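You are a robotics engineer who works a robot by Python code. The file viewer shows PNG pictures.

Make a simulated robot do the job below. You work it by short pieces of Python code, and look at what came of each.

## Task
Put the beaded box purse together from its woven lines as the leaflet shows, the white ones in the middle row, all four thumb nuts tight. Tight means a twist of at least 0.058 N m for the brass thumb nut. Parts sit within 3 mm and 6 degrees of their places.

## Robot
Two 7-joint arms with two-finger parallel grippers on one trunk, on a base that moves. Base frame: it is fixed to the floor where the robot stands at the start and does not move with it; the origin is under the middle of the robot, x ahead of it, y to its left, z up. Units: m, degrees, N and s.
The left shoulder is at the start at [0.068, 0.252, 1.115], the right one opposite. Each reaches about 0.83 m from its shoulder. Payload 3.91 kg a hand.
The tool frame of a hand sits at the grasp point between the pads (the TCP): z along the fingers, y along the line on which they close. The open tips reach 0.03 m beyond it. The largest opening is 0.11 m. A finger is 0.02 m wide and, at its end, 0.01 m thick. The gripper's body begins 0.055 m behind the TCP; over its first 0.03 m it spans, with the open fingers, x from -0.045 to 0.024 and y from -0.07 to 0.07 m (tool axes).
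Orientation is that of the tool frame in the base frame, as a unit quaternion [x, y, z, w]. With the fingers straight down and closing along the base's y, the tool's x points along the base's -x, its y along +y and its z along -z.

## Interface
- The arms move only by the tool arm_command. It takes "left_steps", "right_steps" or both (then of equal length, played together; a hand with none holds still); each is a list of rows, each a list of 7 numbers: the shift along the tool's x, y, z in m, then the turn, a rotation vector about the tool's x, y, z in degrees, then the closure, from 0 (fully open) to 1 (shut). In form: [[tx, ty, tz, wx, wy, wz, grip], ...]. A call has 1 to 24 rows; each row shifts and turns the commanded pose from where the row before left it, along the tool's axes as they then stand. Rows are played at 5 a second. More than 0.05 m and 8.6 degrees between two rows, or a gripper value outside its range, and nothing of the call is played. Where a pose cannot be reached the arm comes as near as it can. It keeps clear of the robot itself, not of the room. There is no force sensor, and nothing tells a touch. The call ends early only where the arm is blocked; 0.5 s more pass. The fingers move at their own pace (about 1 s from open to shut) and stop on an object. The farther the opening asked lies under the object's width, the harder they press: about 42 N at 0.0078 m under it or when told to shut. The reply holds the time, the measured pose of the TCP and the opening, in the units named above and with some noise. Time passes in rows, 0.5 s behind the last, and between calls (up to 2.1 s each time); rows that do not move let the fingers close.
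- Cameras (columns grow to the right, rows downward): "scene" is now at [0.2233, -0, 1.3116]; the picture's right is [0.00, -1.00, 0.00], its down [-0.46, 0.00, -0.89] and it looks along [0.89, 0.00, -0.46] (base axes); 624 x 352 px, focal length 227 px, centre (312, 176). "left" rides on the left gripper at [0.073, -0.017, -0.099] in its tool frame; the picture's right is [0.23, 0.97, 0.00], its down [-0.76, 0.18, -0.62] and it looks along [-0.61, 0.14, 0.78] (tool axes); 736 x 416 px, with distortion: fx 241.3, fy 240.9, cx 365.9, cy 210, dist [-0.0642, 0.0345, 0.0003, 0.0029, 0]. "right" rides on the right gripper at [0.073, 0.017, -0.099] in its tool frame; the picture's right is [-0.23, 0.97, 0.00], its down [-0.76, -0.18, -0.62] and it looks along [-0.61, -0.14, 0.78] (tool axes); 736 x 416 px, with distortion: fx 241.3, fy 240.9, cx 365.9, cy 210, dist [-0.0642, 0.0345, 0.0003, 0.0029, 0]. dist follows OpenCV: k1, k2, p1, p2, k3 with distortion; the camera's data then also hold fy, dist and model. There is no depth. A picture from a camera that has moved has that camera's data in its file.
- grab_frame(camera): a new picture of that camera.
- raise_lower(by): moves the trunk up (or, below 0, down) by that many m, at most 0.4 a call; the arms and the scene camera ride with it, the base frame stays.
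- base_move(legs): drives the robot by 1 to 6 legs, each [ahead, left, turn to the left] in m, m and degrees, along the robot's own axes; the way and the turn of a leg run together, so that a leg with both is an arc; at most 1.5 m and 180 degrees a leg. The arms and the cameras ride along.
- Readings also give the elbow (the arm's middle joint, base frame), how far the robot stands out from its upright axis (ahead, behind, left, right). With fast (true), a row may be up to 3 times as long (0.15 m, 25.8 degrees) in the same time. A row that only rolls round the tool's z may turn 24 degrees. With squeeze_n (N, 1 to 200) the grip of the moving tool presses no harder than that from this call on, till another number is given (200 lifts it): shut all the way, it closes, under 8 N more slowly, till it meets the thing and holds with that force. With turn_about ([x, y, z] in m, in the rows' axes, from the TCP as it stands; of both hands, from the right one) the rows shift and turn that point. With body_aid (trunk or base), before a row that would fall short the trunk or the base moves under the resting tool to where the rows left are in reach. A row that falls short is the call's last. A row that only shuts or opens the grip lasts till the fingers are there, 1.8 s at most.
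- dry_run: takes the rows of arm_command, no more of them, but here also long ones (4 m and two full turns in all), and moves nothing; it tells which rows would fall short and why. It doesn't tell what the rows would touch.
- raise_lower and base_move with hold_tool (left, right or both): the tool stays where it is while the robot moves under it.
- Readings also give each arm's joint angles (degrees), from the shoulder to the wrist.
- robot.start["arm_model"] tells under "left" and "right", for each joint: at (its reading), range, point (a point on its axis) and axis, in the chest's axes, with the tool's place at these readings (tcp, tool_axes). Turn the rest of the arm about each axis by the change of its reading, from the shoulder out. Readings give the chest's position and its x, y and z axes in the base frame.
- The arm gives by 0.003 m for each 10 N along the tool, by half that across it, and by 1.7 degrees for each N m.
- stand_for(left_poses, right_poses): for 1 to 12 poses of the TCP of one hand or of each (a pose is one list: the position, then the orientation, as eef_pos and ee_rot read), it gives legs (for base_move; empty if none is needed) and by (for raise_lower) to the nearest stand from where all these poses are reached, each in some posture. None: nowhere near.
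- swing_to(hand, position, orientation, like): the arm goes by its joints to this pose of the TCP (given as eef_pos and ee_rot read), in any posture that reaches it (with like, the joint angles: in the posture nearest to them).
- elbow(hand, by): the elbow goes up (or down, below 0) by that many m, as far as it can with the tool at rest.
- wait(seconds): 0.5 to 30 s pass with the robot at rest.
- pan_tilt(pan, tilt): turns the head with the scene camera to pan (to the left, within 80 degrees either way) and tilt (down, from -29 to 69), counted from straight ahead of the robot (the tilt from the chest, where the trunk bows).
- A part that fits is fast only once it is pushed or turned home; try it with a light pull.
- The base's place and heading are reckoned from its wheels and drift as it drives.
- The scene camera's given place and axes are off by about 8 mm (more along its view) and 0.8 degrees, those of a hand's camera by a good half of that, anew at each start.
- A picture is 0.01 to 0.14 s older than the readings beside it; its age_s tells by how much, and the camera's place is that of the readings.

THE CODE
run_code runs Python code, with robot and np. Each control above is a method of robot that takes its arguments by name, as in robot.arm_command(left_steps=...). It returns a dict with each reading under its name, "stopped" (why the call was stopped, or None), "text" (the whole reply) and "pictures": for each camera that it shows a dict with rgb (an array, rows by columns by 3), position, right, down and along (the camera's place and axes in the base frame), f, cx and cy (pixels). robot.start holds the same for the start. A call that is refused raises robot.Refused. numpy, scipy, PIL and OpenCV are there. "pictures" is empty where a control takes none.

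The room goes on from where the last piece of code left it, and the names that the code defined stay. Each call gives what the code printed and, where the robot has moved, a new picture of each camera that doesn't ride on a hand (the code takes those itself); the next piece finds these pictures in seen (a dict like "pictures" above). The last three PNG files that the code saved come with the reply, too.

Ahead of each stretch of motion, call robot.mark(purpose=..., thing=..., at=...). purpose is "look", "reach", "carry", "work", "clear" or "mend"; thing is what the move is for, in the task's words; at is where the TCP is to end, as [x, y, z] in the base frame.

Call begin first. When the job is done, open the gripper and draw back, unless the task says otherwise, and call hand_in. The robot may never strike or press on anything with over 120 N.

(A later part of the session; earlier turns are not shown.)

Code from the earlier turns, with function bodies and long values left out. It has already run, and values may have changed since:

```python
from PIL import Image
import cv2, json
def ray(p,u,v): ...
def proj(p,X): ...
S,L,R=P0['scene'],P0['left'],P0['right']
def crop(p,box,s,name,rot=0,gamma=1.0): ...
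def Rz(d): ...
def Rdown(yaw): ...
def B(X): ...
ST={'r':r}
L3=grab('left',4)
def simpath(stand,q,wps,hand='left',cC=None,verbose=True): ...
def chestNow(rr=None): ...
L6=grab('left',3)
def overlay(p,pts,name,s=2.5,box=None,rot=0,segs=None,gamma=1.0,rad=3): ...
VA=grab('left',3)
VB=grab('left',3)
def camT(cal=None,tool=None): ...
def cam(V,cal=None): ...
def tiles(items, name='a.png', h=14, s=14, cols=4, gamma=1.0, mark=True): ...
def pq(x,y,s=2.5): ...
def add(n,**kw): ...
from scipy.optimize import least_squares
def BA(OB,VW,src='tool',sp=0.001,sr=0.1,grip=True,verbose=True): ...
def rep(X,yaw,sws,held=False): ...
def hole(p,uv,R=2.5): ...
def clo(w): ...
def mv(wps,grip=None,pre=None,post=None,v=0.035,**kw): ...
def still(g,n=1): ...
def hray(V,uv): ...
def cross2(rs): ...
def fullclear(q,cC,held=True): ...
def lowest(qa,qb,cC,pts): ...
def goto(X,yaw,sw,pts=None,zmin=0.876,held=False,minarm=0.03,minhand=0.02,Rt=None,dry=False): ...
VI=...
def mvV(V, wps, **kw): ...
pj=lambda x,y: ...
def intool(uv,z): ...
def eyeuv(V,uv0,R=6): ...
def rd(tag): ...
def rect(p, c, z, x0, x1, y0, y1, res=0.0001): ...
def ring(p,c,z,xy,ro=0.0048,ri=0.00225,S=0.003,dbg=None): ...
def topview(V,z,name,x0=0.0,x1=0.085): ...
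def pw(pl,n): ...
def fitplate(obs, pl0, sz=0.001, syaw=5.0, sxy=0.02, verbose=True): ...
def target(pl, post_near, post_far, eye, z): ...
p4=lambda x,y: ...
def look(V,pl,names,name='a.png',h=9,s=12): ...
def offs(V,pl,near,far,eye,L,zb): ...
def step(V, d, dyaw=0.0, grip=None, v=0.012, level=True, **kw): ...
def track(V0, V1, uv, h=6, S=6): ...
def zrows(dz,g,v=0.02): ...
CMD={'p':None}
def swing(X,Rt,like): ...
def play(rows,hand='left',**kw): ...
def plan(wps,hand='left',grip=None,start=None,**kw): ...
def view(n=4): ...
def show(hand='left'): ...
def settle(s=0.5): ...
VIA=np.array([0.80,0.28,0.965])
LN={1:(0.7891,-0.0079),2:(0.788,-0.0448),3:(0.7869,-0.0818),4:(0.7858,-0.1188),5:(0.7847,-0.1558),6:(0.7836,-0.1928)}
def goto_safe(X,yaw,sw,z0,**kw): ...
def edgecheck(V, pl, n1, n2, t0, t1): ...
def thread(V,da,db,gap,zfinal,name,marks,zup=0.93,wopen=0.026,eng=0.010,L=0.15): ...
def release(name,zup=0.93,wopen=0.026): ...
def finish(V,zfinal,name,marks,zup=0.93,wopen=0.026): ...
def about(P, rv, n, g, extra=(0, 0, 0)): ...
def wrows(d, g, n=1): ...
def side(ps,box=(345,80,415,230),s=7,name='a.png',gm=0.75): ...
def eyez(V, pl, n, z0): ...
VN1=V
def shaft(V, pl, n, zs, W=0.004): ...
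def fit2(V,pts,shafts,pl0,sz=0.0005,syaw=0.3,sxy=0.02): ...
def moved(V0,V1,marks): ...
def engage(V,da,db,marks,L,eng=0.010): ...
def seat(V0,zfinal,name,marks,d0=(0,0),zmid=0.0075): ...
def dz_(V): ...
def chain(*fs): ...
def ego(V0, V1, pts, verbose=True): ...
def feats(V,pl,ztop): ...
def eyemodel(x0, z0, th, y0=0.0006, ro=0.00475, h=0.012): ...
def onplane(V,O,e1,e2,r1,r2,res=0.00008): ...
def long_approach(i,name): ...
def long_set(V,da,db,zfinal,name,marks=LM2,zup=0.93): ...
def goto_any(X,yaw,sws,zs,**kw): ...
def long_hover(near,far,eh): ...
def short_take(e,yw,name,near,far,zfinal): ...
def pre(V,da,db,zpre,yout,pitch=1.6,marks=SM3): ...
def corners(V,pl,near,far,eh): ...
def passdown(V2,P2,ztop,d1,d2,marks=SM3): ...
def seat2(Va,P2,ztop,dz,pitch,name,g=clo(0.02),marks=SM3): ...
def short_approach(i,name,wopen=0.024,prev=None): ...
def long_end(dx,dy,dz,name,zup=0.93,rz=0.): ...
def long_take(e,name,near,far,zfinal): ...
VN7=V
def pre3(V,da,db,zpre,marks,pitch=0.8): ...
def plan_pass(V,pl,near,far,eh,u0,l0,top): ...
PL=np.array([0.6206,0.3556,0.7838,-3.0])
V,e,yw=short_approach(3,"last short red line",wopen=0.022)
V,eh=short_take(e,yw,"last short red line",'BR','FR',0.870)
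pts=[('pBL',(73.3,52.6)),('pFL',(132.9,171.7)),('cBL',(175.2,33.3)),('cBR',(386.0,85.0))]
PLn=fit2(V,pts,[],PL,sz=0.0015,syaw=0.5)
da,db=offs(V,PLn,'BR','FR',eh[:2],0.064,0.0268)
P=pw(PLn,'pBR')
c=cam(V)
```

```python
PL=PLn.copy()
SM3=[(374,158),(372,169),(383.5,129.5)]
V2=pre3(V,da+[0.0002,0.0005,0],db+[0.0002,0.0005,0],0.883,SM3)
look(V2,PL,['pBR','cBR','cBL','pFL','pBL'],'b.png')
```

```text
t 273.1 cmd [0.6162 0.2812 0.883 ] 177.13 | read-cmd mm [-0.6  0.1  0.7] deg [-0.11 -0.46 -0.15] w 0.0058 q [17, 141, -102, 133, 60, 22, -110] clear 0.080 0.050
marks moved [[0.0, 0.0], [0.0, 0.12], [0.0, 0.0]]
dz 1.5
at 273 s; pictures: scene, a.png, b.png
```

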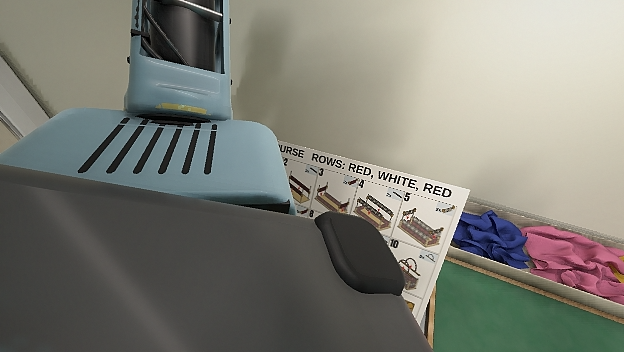

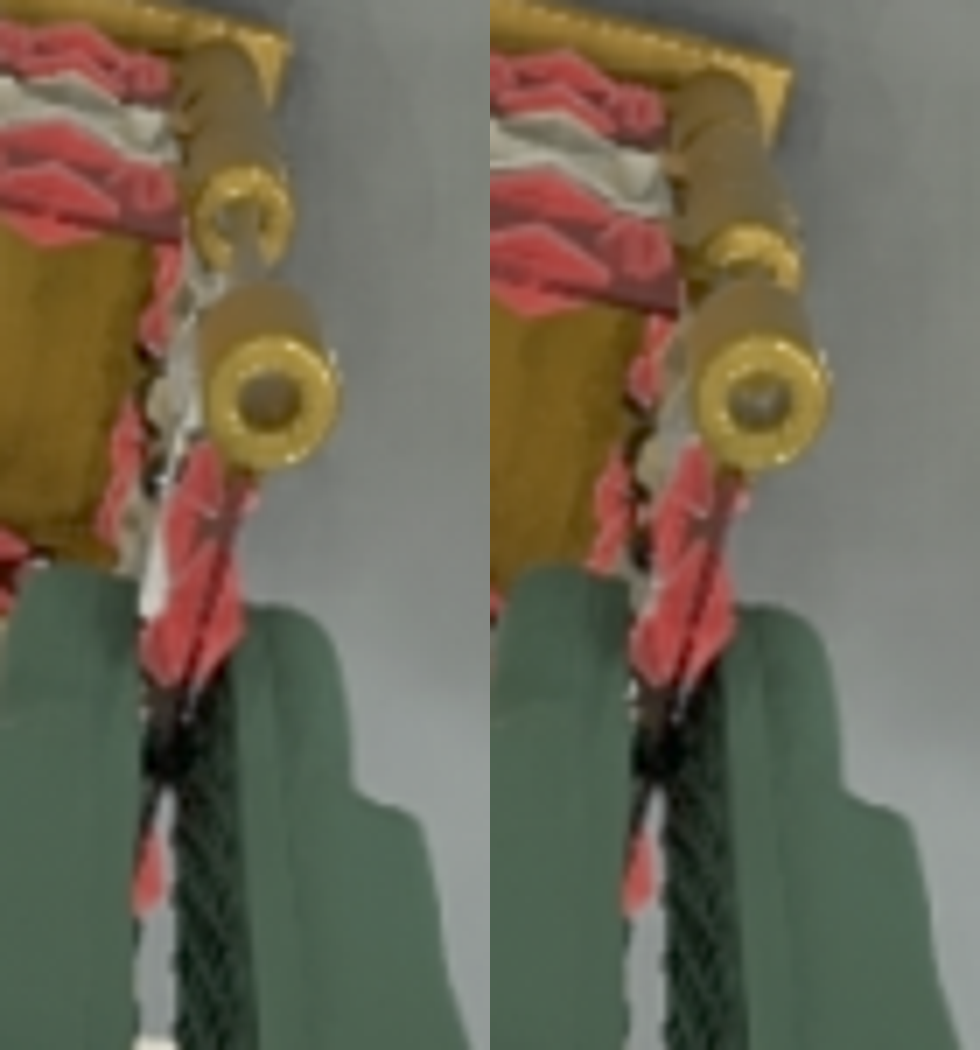

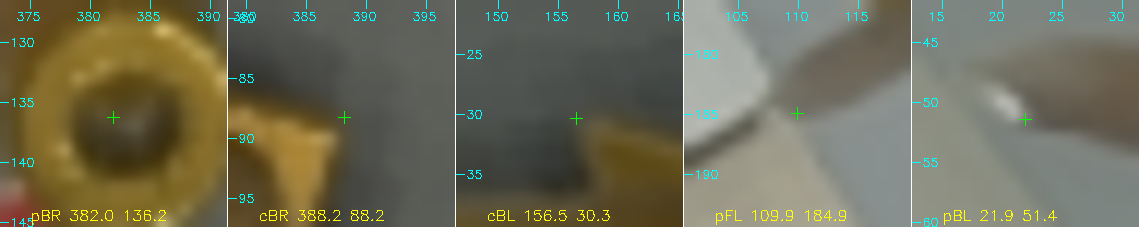

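```python
P2=fit2(V2,[('pBR',(382.7,137.0)),('cBR',(388.1,89.2)),('cBL',(157.1,30.0)),('pFL',(108.0,184.3)),('pBL',(19.2,49.2))],[],PL,sz=0.002,syaw=0.5)
corners(V2,P2,'BR','FR',eh)
d1,d2=plan_pass(V2,P2,'BR','FR',eh,0.0001,-0.0004,0.0592)
assert np.abs(d1[:2]).max()<0.001
Va,x=passdown(V2,P2,0.854,d1,d2,marks=SM3)
if x[2]<1.3: Vs=seat2(Va,P2,0.854,0.0068,0.6,"last short red line",marks=SM3)
else: side([V2,Va])
```

```text
plate [ 0.6206  0.3556  0.7833 -3.1835] sd [0.18 0.2  0.36 0.15] {'pBR': [-0.2, 0.1], 'cBR': [0.5, -0.4], 'cBL': [-1.0, -0.8], 'pFL': [0.5, 0.2], 'pBL': [0.4, 0.4]}
BR eye-post (a,l) mm [ 0.39 -0.18] bottom u 0.15 bottom above plate 61.2
FR eye-post (a,l) mm [ 0.4  -0.54] bottom u 0.16 bottom above plate 62.1
d1 [-0.05 -0.04 -0.79] d2 [ 0.    0.   -5.59]
t 274.0 cmd [0.6162 0.2812 0.8766] 177.13 | read-cmd mm [-2.1  0.8  0.1] deg [-0.11 -0.46 -0.15] w 0.0058 q [18, 140, -102, 133, 61, 21, -111] clear 0.078 0.049
marks moved [[-0.12, 0.12], [0.0, -0.12], [0.0, 0.0]]
hand - cmd change: mm [-0.26  0.57  0.44] deg [-0.03  0.    0.04] n 17 rms px 0.39
dz 1.5 2.0
t 274.8 cmd [0.6158 0.2812 0.8698] 177.13 | read-cmd mm [ 0.3  0.4 -0.9] deg [ 0.01  0.27 -0.15] w 0.0058 q [20, 139, -102, 133, 62, 19, -112] clear 0.076 0.048
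marks moved [[0.0, 0.0], [0.0, 0.0], [-0.12, -0.12]]
hand - cmd change: mm [ 0.33 -0.01 -0.5 ] deg [ 0.07  0.51 -0.13] n 16 rms px 0.29
at 275 s; pictures: scene, a.png
```

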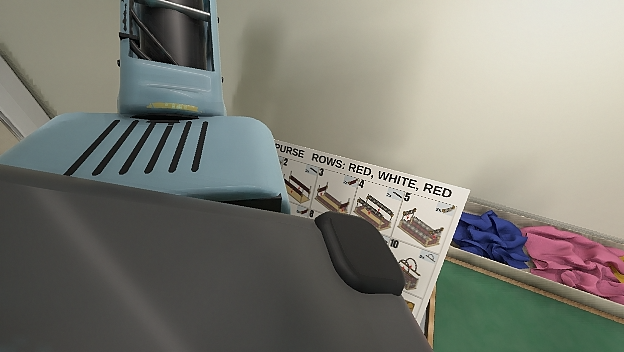

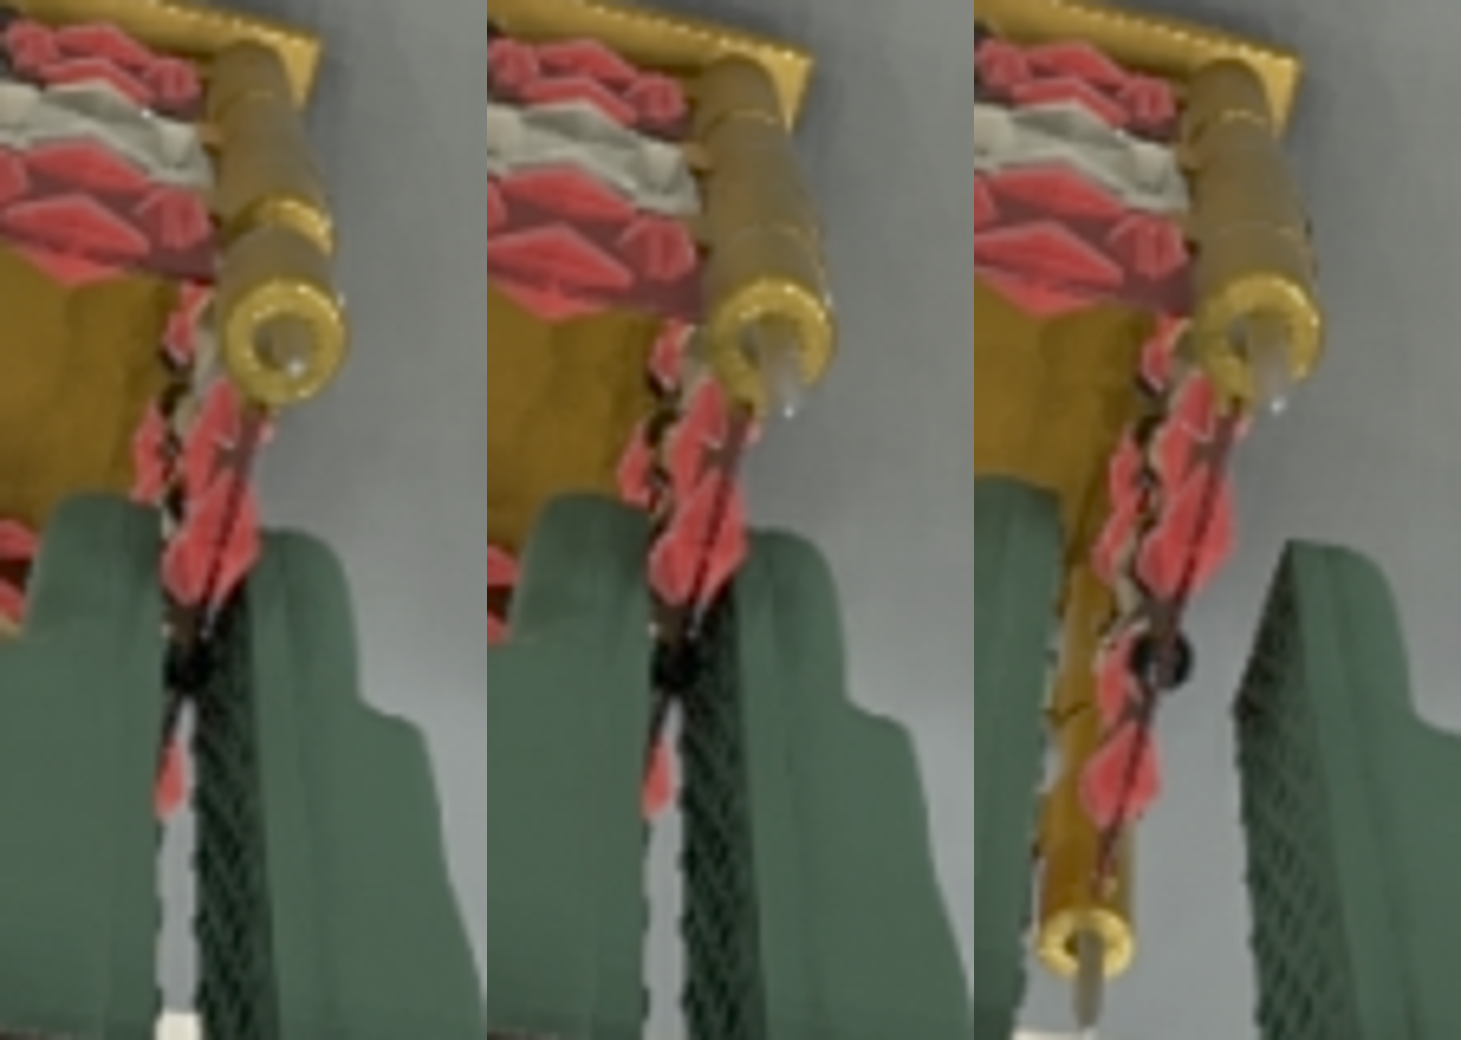

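```python
items=[]
for nm in ['VA','VB','VH','L3','L6','VC']:
    V_=globals()[nm];uv=proj(cam(V_),[0.868,0.062,0.83])[0];print(nm,uv)
    if 0<uv[0]<736 and 0<uv[1]<416: items.append((V_,uv,nm))
tiles(items,'a.png',h=75,s=4,cols=3,gamma=0.65,mark=False)
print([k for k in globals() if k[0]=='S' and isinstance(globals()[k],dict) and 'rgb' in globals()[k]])
```

```text
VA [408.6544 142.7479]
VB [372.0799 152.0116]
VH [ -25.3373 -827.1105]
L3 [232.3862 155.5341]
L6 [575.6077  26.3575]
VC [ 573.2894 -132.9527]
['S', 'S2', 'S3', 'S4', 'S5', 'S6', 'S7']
at 275 s; pictures: a.png
```

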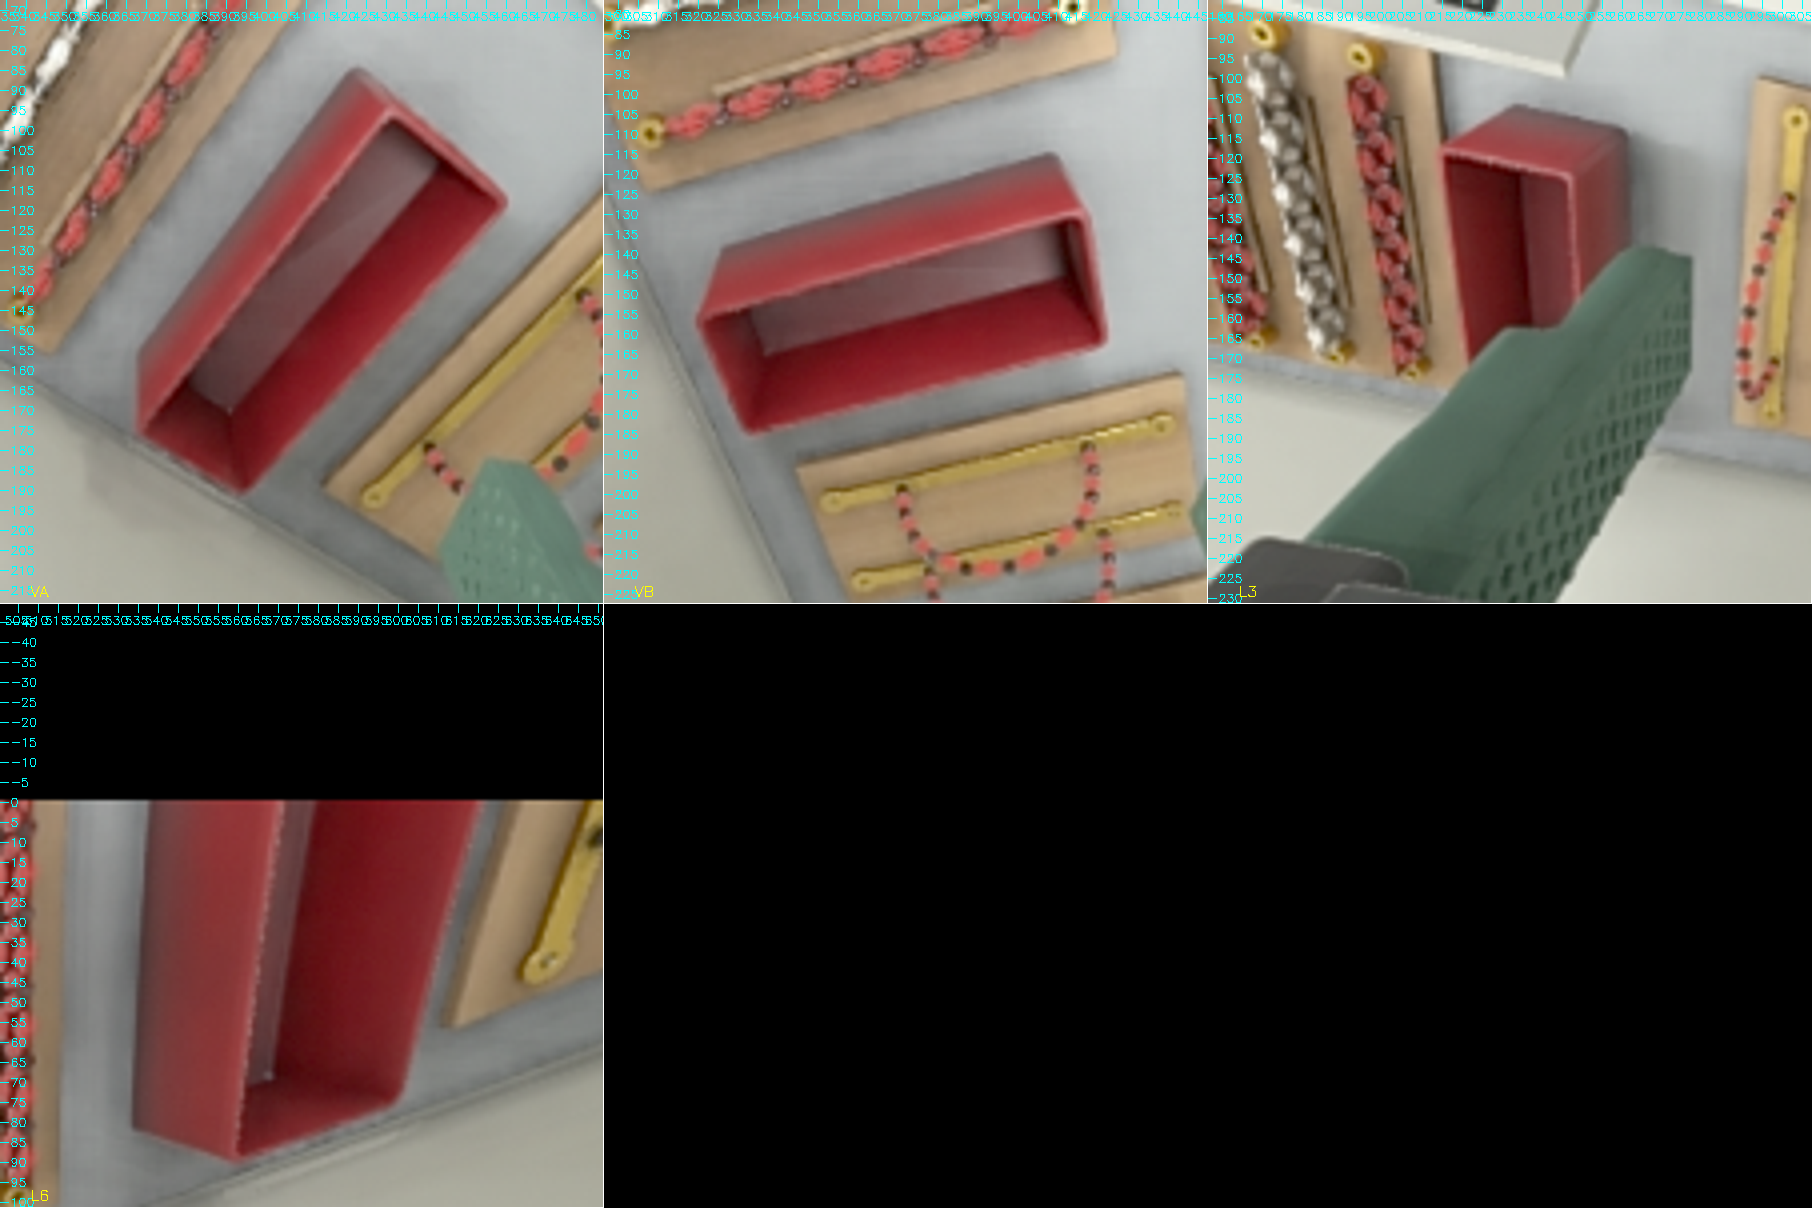

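```python
def boxpt(x,sa,sl,top): return Rz(x[2])@[sa*x[3]/2,sl*x[4]/2,0]+[x[0],x[1],x[6]+(x[5] if top else 0)]
ob=[(VB,1,-1,1,320.5,156.5),(VB,1,1,1,333,185.2),(VB,-1,1,1,422.8,162.5),(VB,-1,-1,1,418,129.2),(VB,1,-1,0,326.5,139),(VB,-1,-1,0,410.5,115),
(VA,1,-1,1,368.2,175.5),(VA,1,1,1,394.7,191.5),(VA,-1,1,1,461,118.7),(VA,-1,-1,1,432.2,94.2),(VA,1,-1,0,368.5,156.7),(VA,-1,-1,0,423.5,84.7),
(L3,-1,-1,1,215.7,117.5),(L3,-1,1,1,248.5,124.5),(L3,-1,-1,0,234.5,107.2),(L3,-1,1,0,261.5,113.2),
(L6,1,-1,1,560.5,90.5),(L6,1,1,1,601.7,75),(L6,1,-1,0,534.2,82)]
def f(x):
    r=[]
    for V_,sa,sl,tp,u,v in ob:
        k={id(VA):0,id(VB):1,id(L3):2,id(L6):3}[id(V_)];d=x[7+3*k:10+3*k]
        r.append((proj(cam(V_),boxpt(x,sa,sl,tp)+d)[0]-(u-0.4,v-0.4))/0.5)
    return np.concatenate(r+[x[7:13]/0.001,x[13:]/0.003,[(x[6]-0.780)/0.001]])
s=least_squares(f,np.r_[0.868,0.062,-2,0.131,0.047,0.066,0.78,np.zeros(12)],x_scale=np.r_[1e-3,1e-3,1,1e-3*np.ones(16)],loss='soft_l1')
LIN=s.x[:7];print(LIN,np.sqrt(np.diag(np.linalg.inv(s.jac.T@s.jac)))[:7]);print((f(s.x)[:38]*0.5).round(1))
# the lid from the view straight above it
for V_ in [VN1]: pass
crop(Vs,(0,0,736,416),2,'a.png')
```

```text
[ 0.8696  0.0658 -1.236   0.1348  0.0491  0.0634  0.7798] [0.0008 0.001  0.1945 0.0007 0.0005 0.001  0.001 ]
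[-0.1 -0.3  0.  -0.   0.3  0.1 -0.4  0.2  0.1  0.   0.  -0.   0.2  0.2  0.1  0.   0.  -0.4  0.3  0.4 -0.1  0.2 -0.6 -0.2  0.1  0.  -0.3  0.3 -0.5 -0.5  0.8
  0.1 -0.3 -0.5 -0.   0.3  0.4  0.1]
at 275 s; pictures: a.png
```

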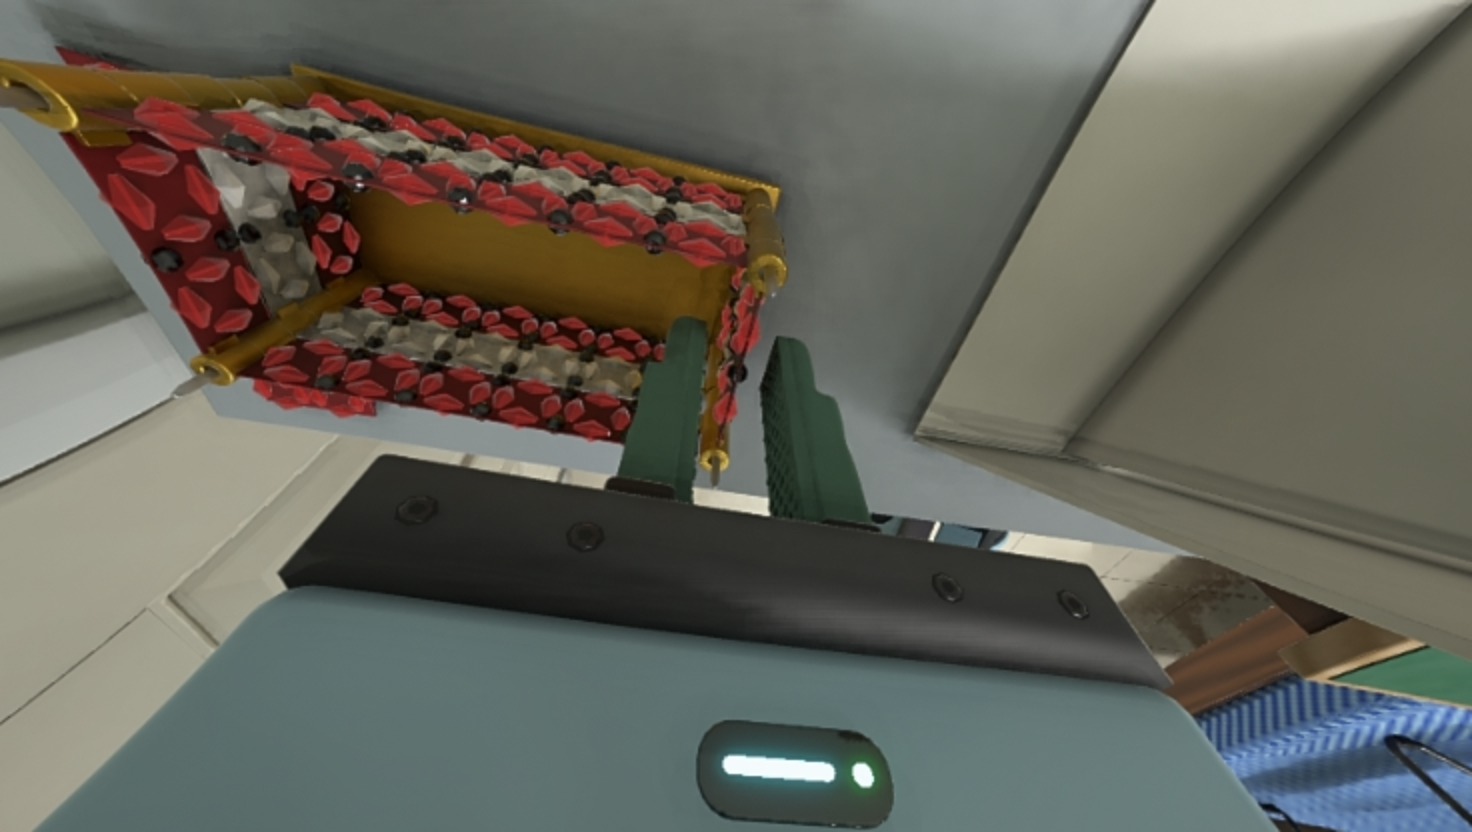

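```python
V_=Vs;print(V_['w'])
ims=[]
for x0 in [0.010]:
    s=np.arange(-0.045,0.045,0.0001);t=np.arange(-0.06,0.04,0.0001);P=np.stack([np.full((len(t),len(s)),x0),s[None,:]+0*t[:,None],t[:,None]+0*s[None,:]],-1)
    uv=proj(camT(),P.reshape(-1,3)).astype(np.float32).reshape(len(t),len(s),2);im=cv2.remap(VN7['rgb'],uv[...,0],uv[...,1],cv2.INTER_CUBIC)
    im=(255*(im/255.)**0.6).astype(np.uint8).copy()
    for y in range(-40,41,10): cv2.line(im,((y+45)*10,0),((y+45)*10,1000),(0,255,255),1);cv2.putText(im,str(y),((y+45)*10+2,12),0,0.4,(255,255,255),1)
    for z in range(-50,31,10): cv2.line(im,(0,(z+60)*10),(900,(z+60)*10),(0,255,255),1);cv2.putText(im,str(z),(2,(z+60)*10-2),0,0.4,(255,255,255),1)
    ims.append(im)
print(VN7['w'])
Image.fromarray(np.hstack(ims)).save('a.png')
# the left hand as the right hand's or the scene camera saw it
crop(S,(0,0,624,352),2.5,'b.png')
```

```text
0.02
0.0217
at 275 s; pictures: a.png, b.png
```

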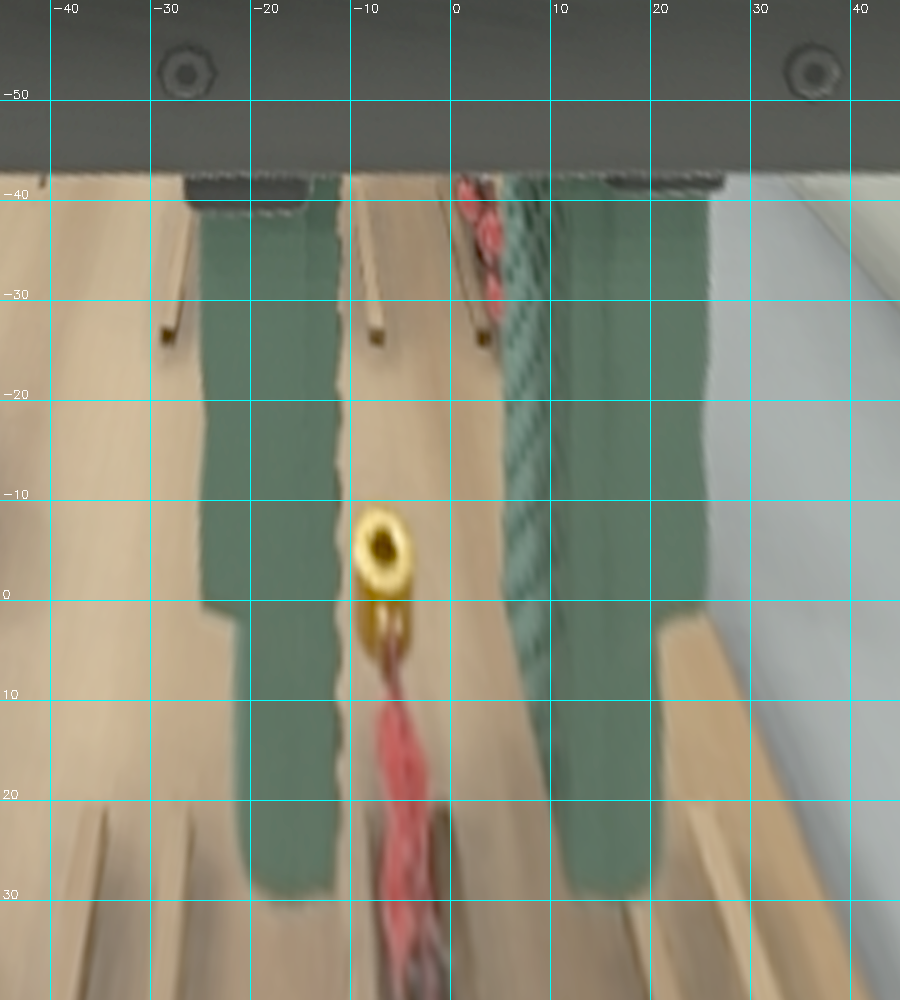

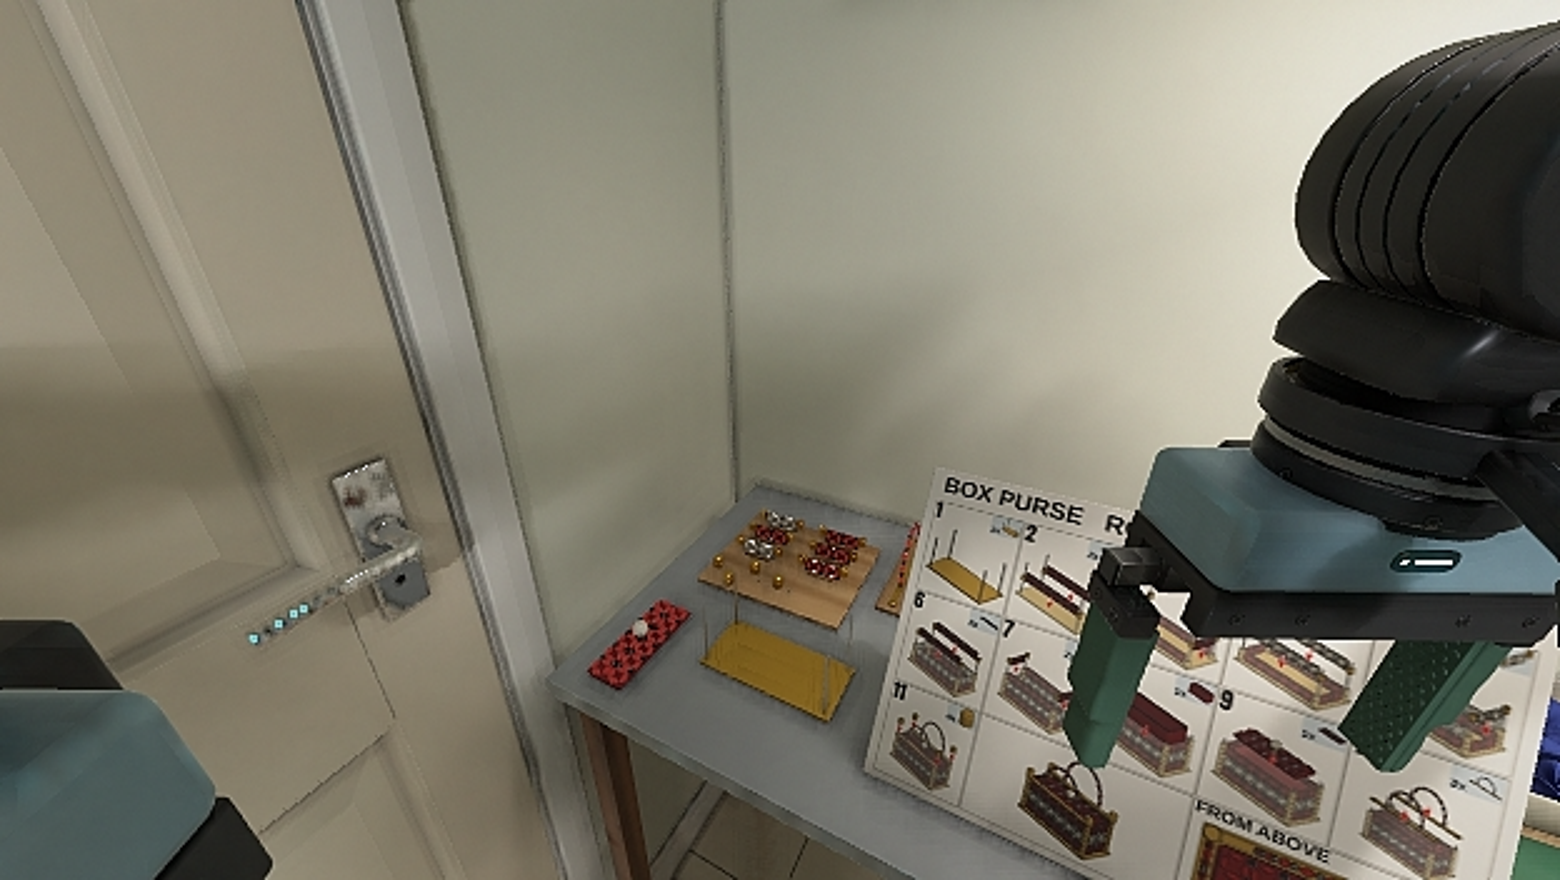

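```python
X=np.array([0.622,0.284,0.925])
robot.mark(purpose="clear",thing="last short red line",at=list(B(X)))
g=clo(0.02)
play(plan([(CMD['p'][0]+[0,0,0.035],Rdown(177)),(X,Rdown(170))],grip=g,v=0.035,blend=0.01));show()
Vg=view(6);crop(Vg,(40,0,480,260),3.3,'b.png')
print([eyez(Vg,P2,n,0.8545) for n in ['BR','FR','FL','BL']])
c=np.array([LIN[0],LIN[1],0.854]);yl=LIN[2]
robot.mark(purpose="reach",thing="red lining box",at=list(B(c)))
goto(VIA,70,85,zmin=0.877)
rows=plan([([0.845,0.14,0.935],Rdown(22)),(c+[0,0,0.042],Rdown(yl))],grip=clo(0.011),v=0.036)+still(clo(0.011),2)
d=robot.dry_run(left_steps=rows);assert 'every row is in reach' in d['text'],d['text']
play(rows,squeeze_n=200);show()
V=view(6);simpath(None,ST['r']['left_joint angles'],[('down',c,yl)],cC=chestNow())
def boxsegs(V,x):
    cs=[(1,1),(1,-1),(-1,-1),(-1,1),(1,1)];sg=[]
    for tp in (0,1):
        for a,b in zip(cs[:-1],cs[1:]): sg.append(proj(cam(V),np.linspace(boxpt(x,*a,tp),boxpt(x,*b,tp),8)))
    return sg
overlay(V,[],'a.png',box=(250,0,520,280),s=4,segs=boxsegs(V,LIN)[4:],gamma=0.7)
```

```text
t 276.4 cmd [0.622 0.284 0.925] 170.00 | read-cmd mm [ 0.6  0.5 -0.6] deg [ 0.19  0.26 -0.09] w 0.02 q [5, 147, -103, 133, 60, 36, -116] clear 0.094 0.064
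[(np.float64(0.8545), array([-0.  ,  0.02]), array([4.8, 2.3])), (np.float64(0.8542), array([ 0.  , -0.04]), array([4.84, 2.02])), (np.float64(0.8543), array([-0.17, -0.12]), array([5.02, 2.04])), (np.float64(0.8548), array([-0.19, -0.06]), array([5.17, 2.02]))]
swing [31, 144, -82, 103, -10, 42, -134] [ 0.077  0.043  0.921  8.595 70.303] lowest 0.888 OK
t 281.6 cmd [0.8696 0.0658 0.896 ] -1.24 | read-cmd mm [0.2 1.9 0.3] deg [-0.25  0.06  0.11] w 0.011 q [20, 128, -40, 103, -47, 42, -148] clear 0.084 0.041
   down cl 0.065 lim 19 sw 62 [13, 125, -38, 102, -50, 38, -146] [0.69 0.16 1.27]
at 282 s; pictures: scene, b.png, a.png
```

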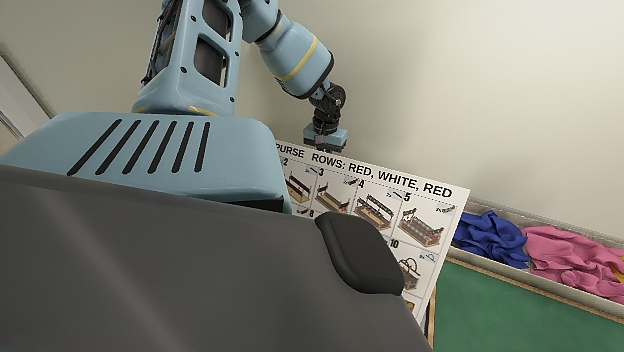

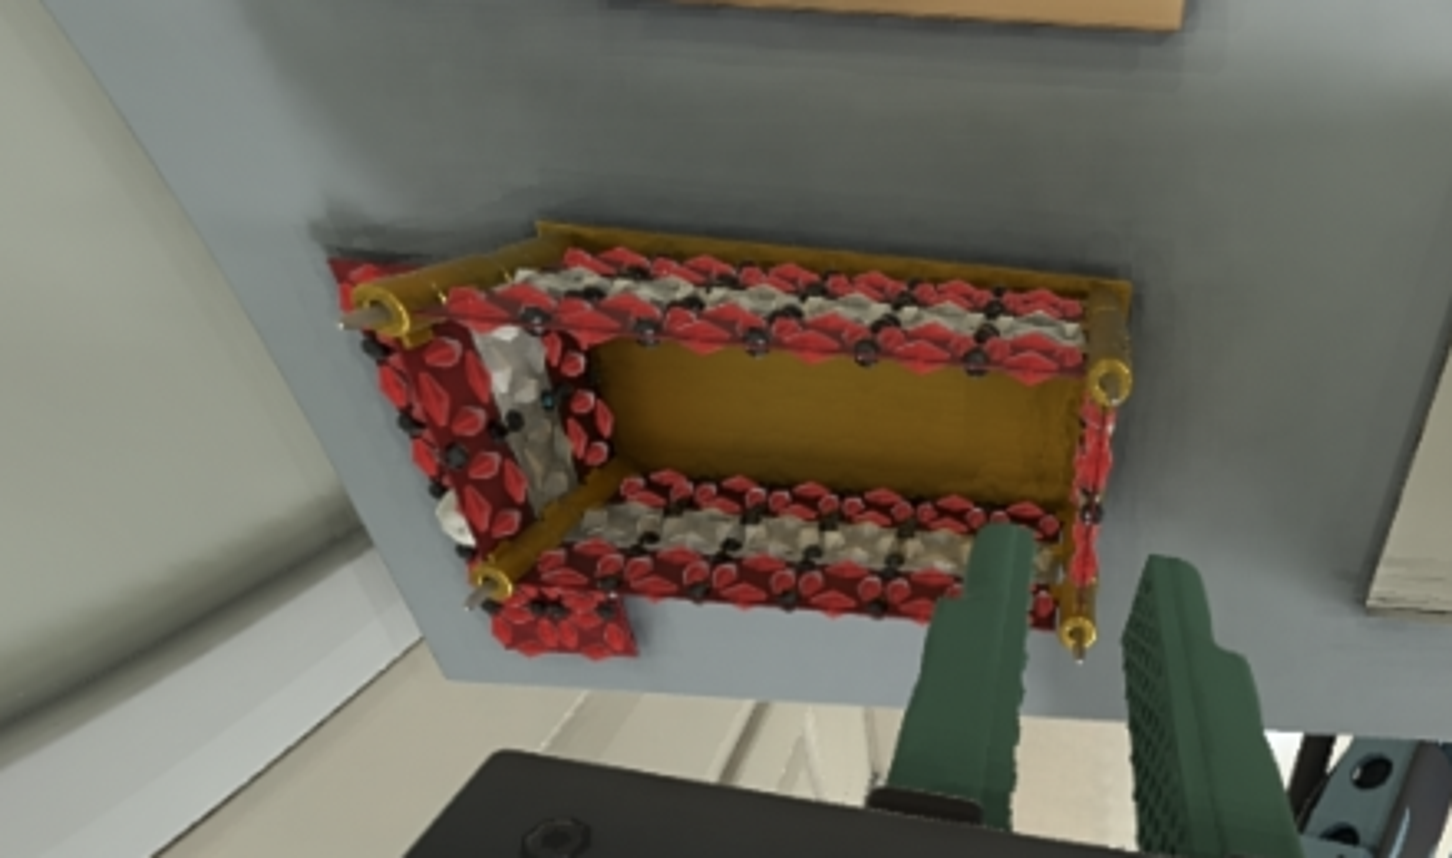

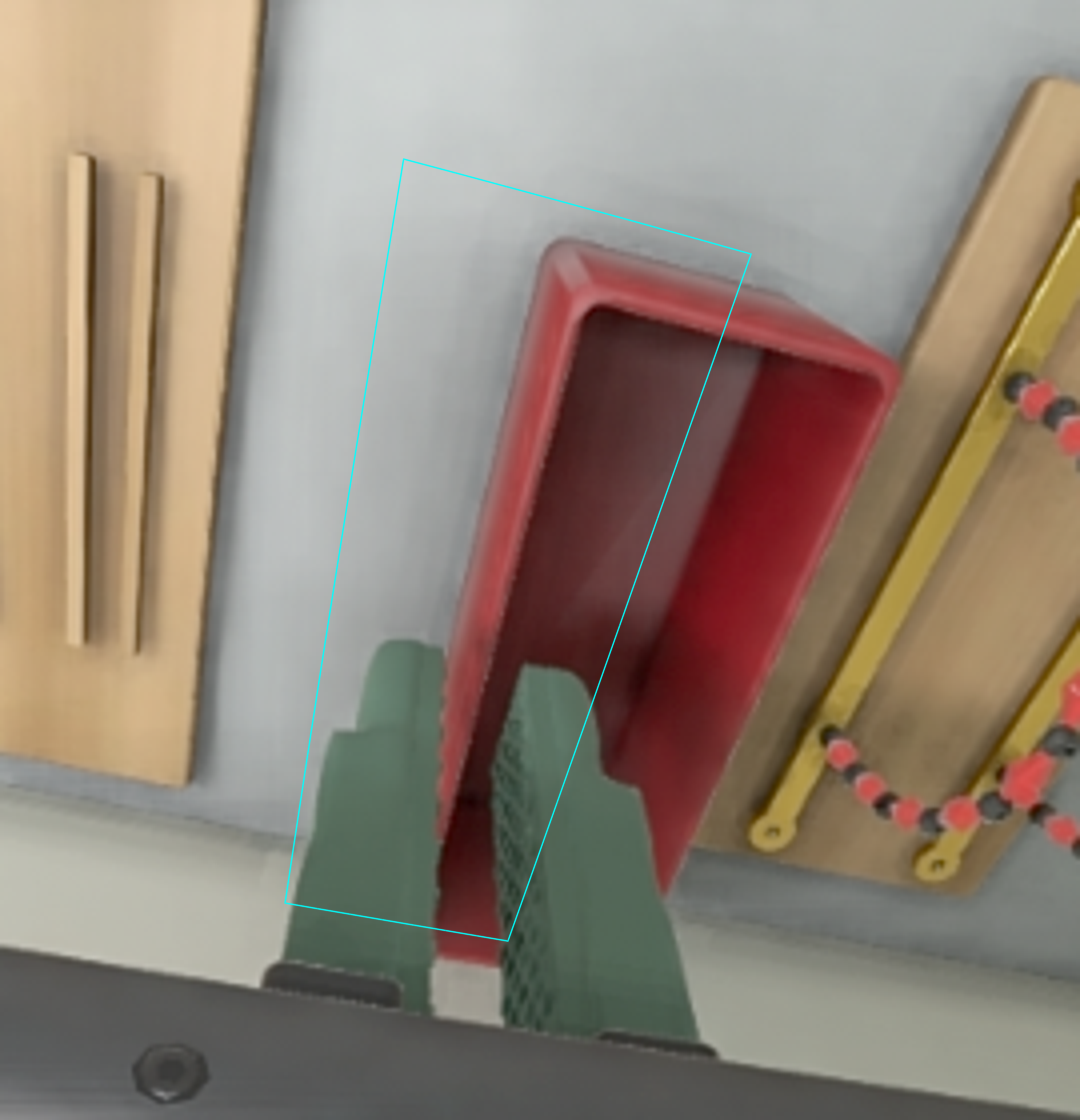

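```python
VL=V
hp=[(0.7825,0.2172,0.789),(0.9321,0.2134,0.789),(0.7814,0.1674,0.789),(0.931,0.163,0.789)]
overlay(VL,[proj(cam(VL),p_)[0] for p_ in hp],'a.png',box=(330,0,736,280),s=3.5,segs=boxsegs(VL,LIN),gamma=0.7)
ims=[]
for nm in ['VI','Vh']:
    V_=globals()[nm];im=overlay(V_,[],'c.png',box=(330,0,736,330),s=2,segs=boxsegs(V_,LIN),gamma=0.7);ims.append(np.array(im))
Image.fromarray(np.hstack(ims)).save('c.png')
```

```text
at 282 s; pictures: a.png, c.png
```

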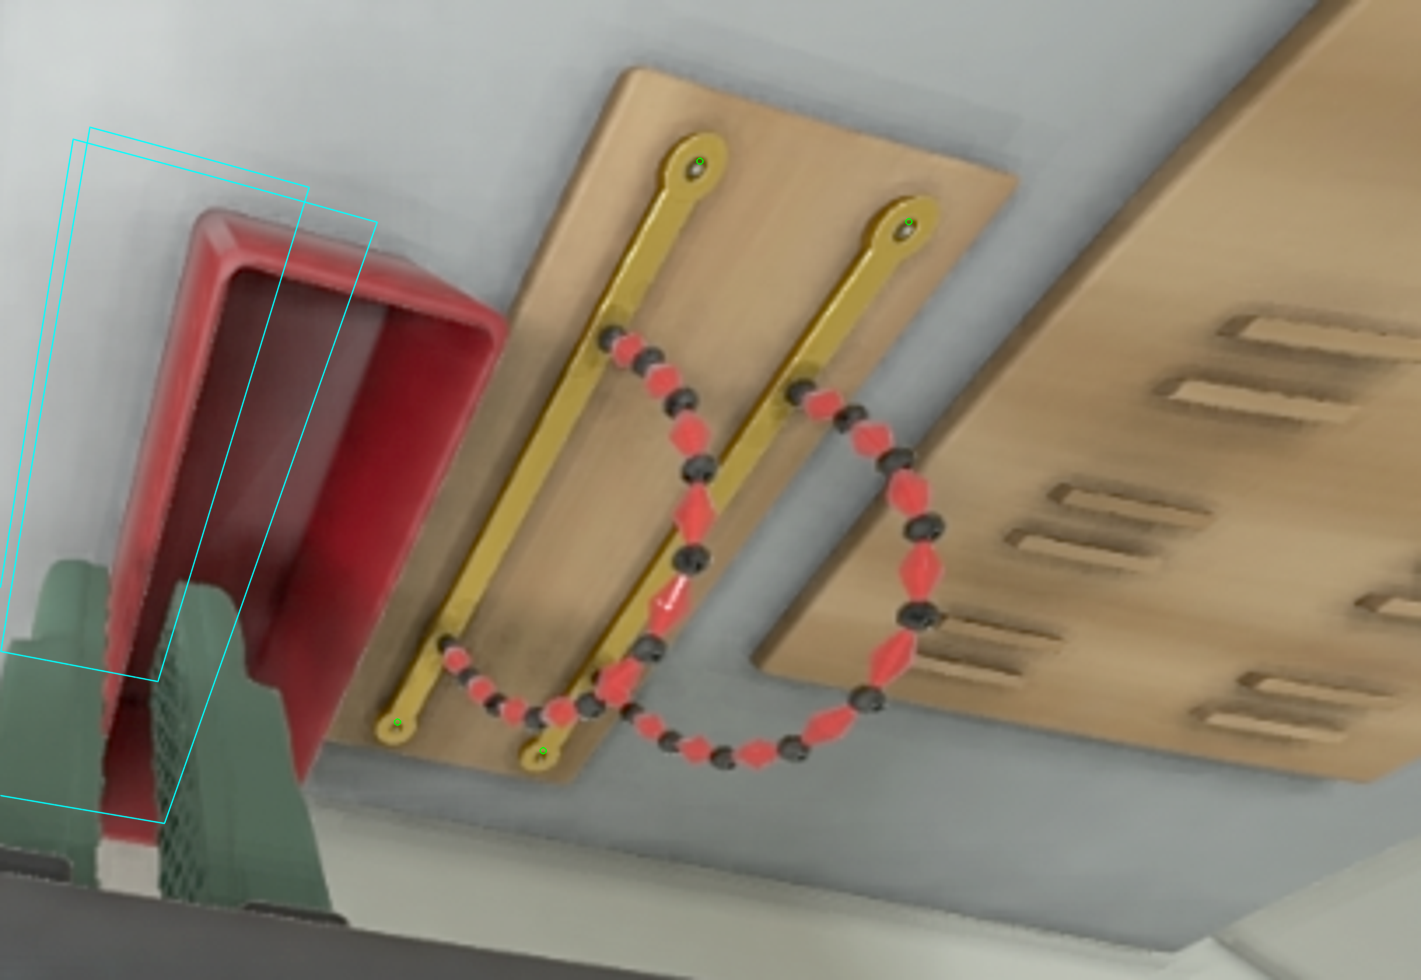

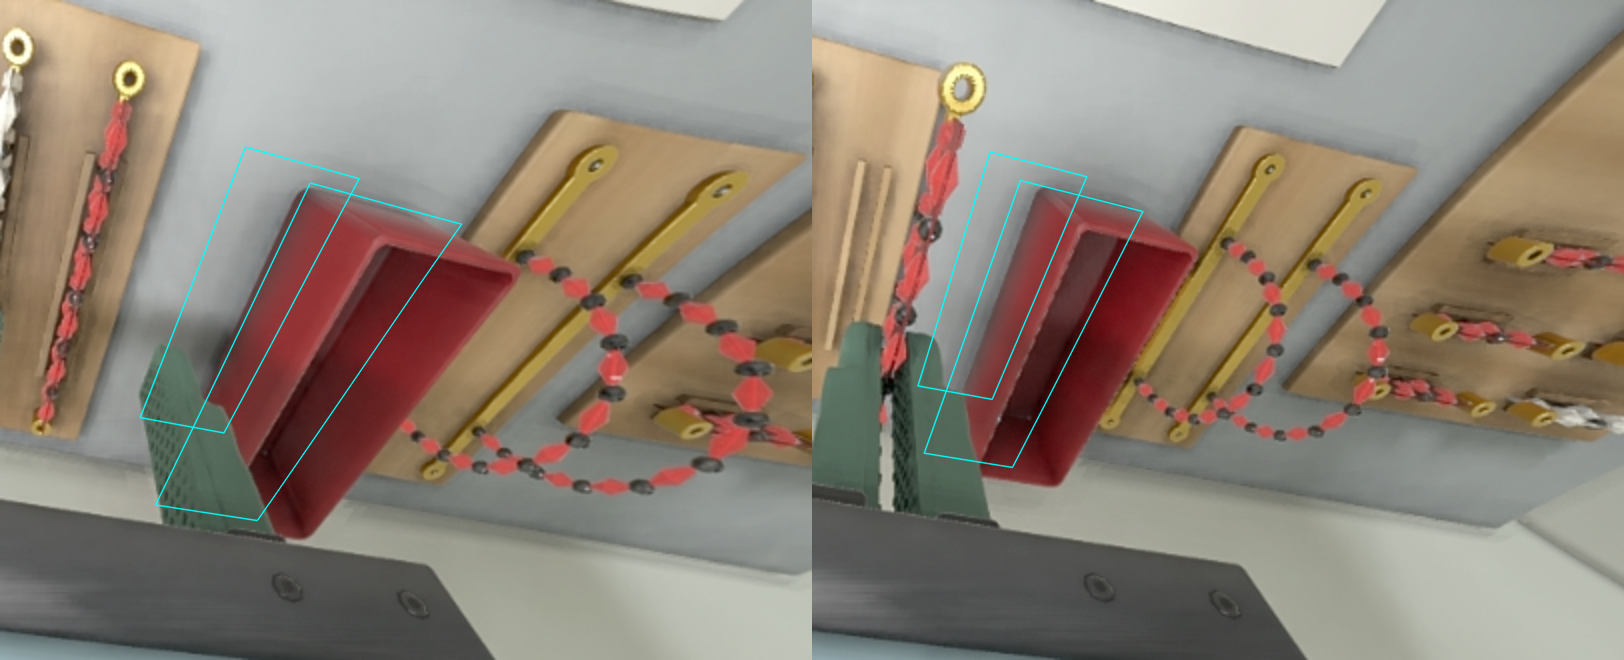

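```python
ims=[]
for nm in ['VA','VB']:
    V_=globals()[nm];im=overlay(V_,[proj(cam(V_),p_)[0] for p_ in hp+[(*LN[1],0.797),(*LN[2],0.797)]],'c.png',box=(250,30,550,280),s=3,segs=boxsegs(V_,LIN),gamma=0.7);ims.append(np.array(im))
Image.fromarray(np.hstack(ims)).save('c.png')
print(VI['w'])
```

```text
0.0468
at 282 s; pictures: c.png
```

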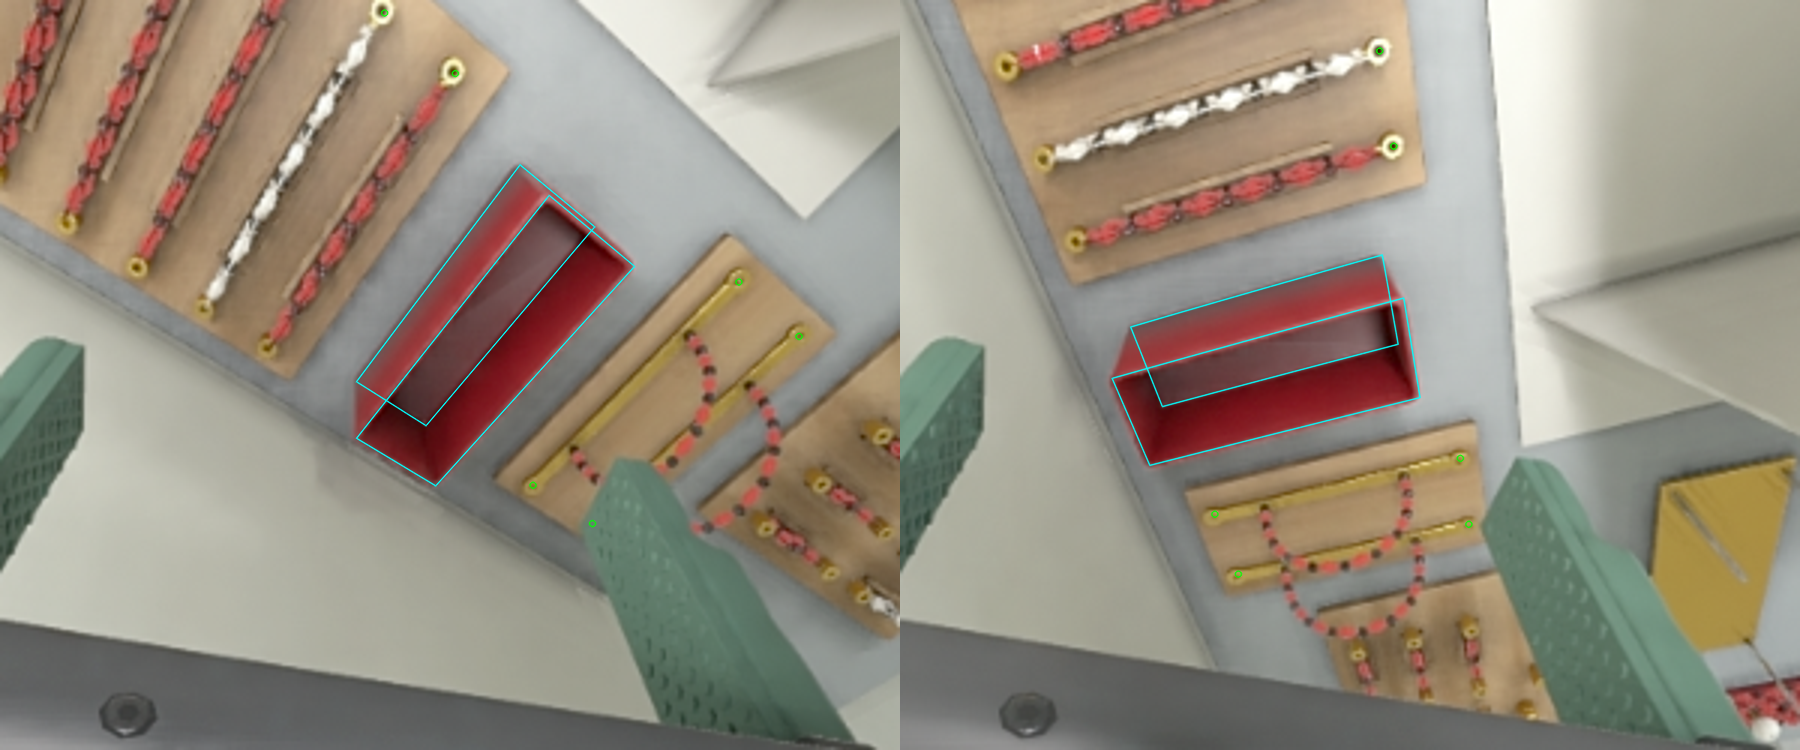

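```python
def edgefit(V,edges,x0,build,prior):
    # edges: (name, [uv..]); build(x,name) gives the two 3D ends of that edge
    c=cam(V) if 'rgb' in V else V
    def f(x):
        r=[]
        for nm,uvs in edges:
            A,B_=build(x,nm)
            for uv in uvs:
                o,d=ray(c,*uv);n=np.cross(A-o,B_-o);n/=np.linalg.norm(n);r.append(d@n/np.linalg.norm(d)*241/0.4)
        return np.r_[r,(x-x0)/prior]
    s=least_squares(f,x0,x_scale=prior,loss='soft_l1',f_scale=2);print(s.x,'sd',np.sqrt(np.diag(np.linalg.inv(s.jac.T@s.jac))).round(4),(f(s.x)[:-len(x0)]*0.4).round(1));return s.x
def linedge(x,nm):
    side_,tp,inner=nm;t=x[7]*inner;L,W=x[3]/2-t,x[4]/2-t
    e={'a-':[(-L,-W),(-L,W)],'a+':[(L,-W),(L,W)],'l-':[(-L,-W),(L,-W)],'l+':[(-L,W),(L,W)]}[side_]
    return [Rz(x[2])@[p_[0],p_[1],0]+[x[0],x[1],x[6]+x[5]*tp] for p_ in e]
q=lambda *ps:[(u/4+250-0.375,v/4-0.375) for u,v in ps]
E=[(('a-',1,1),q((610,307),(870,374))),(('l+',1,0),q((895,392),(670,892))),(('l-',1,1),q((580,328),(443,840))),(('a+',1,0),q((440,960),(498,967))),(('a-',0,0),q((575,239),(780,293))),(('l-',0,0),q((540,265),(447,655)))]
LIN2=edgefit(VL,E,np.r_[0.879,0.093,-1.2,LIN[3:7],0.002],linedge,np.array([0.02,0.02,10,0.0007,0.0005,0.001,0.001,0.0007]))
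overlay(VL,[],'a.png',box=(330,30,500,260),s=5,segs=boxsegs(VL,LIN2),gamma=0.7)
```

```text
[ 0.8783  0.0933 -0.7093  0.1343  0.0504  0.064   0.7802  0.0022] sd [0.0004 0.0003 0.1721 0.0006 0.0004 0.0008 0.0008 0.0002] [ 0.2  0.1  0.  -0.7  0.   0.4  0.2 -0.4 -0.2 -0.1 -0.1  0.2]
at 282 s; pictures: a.png
```

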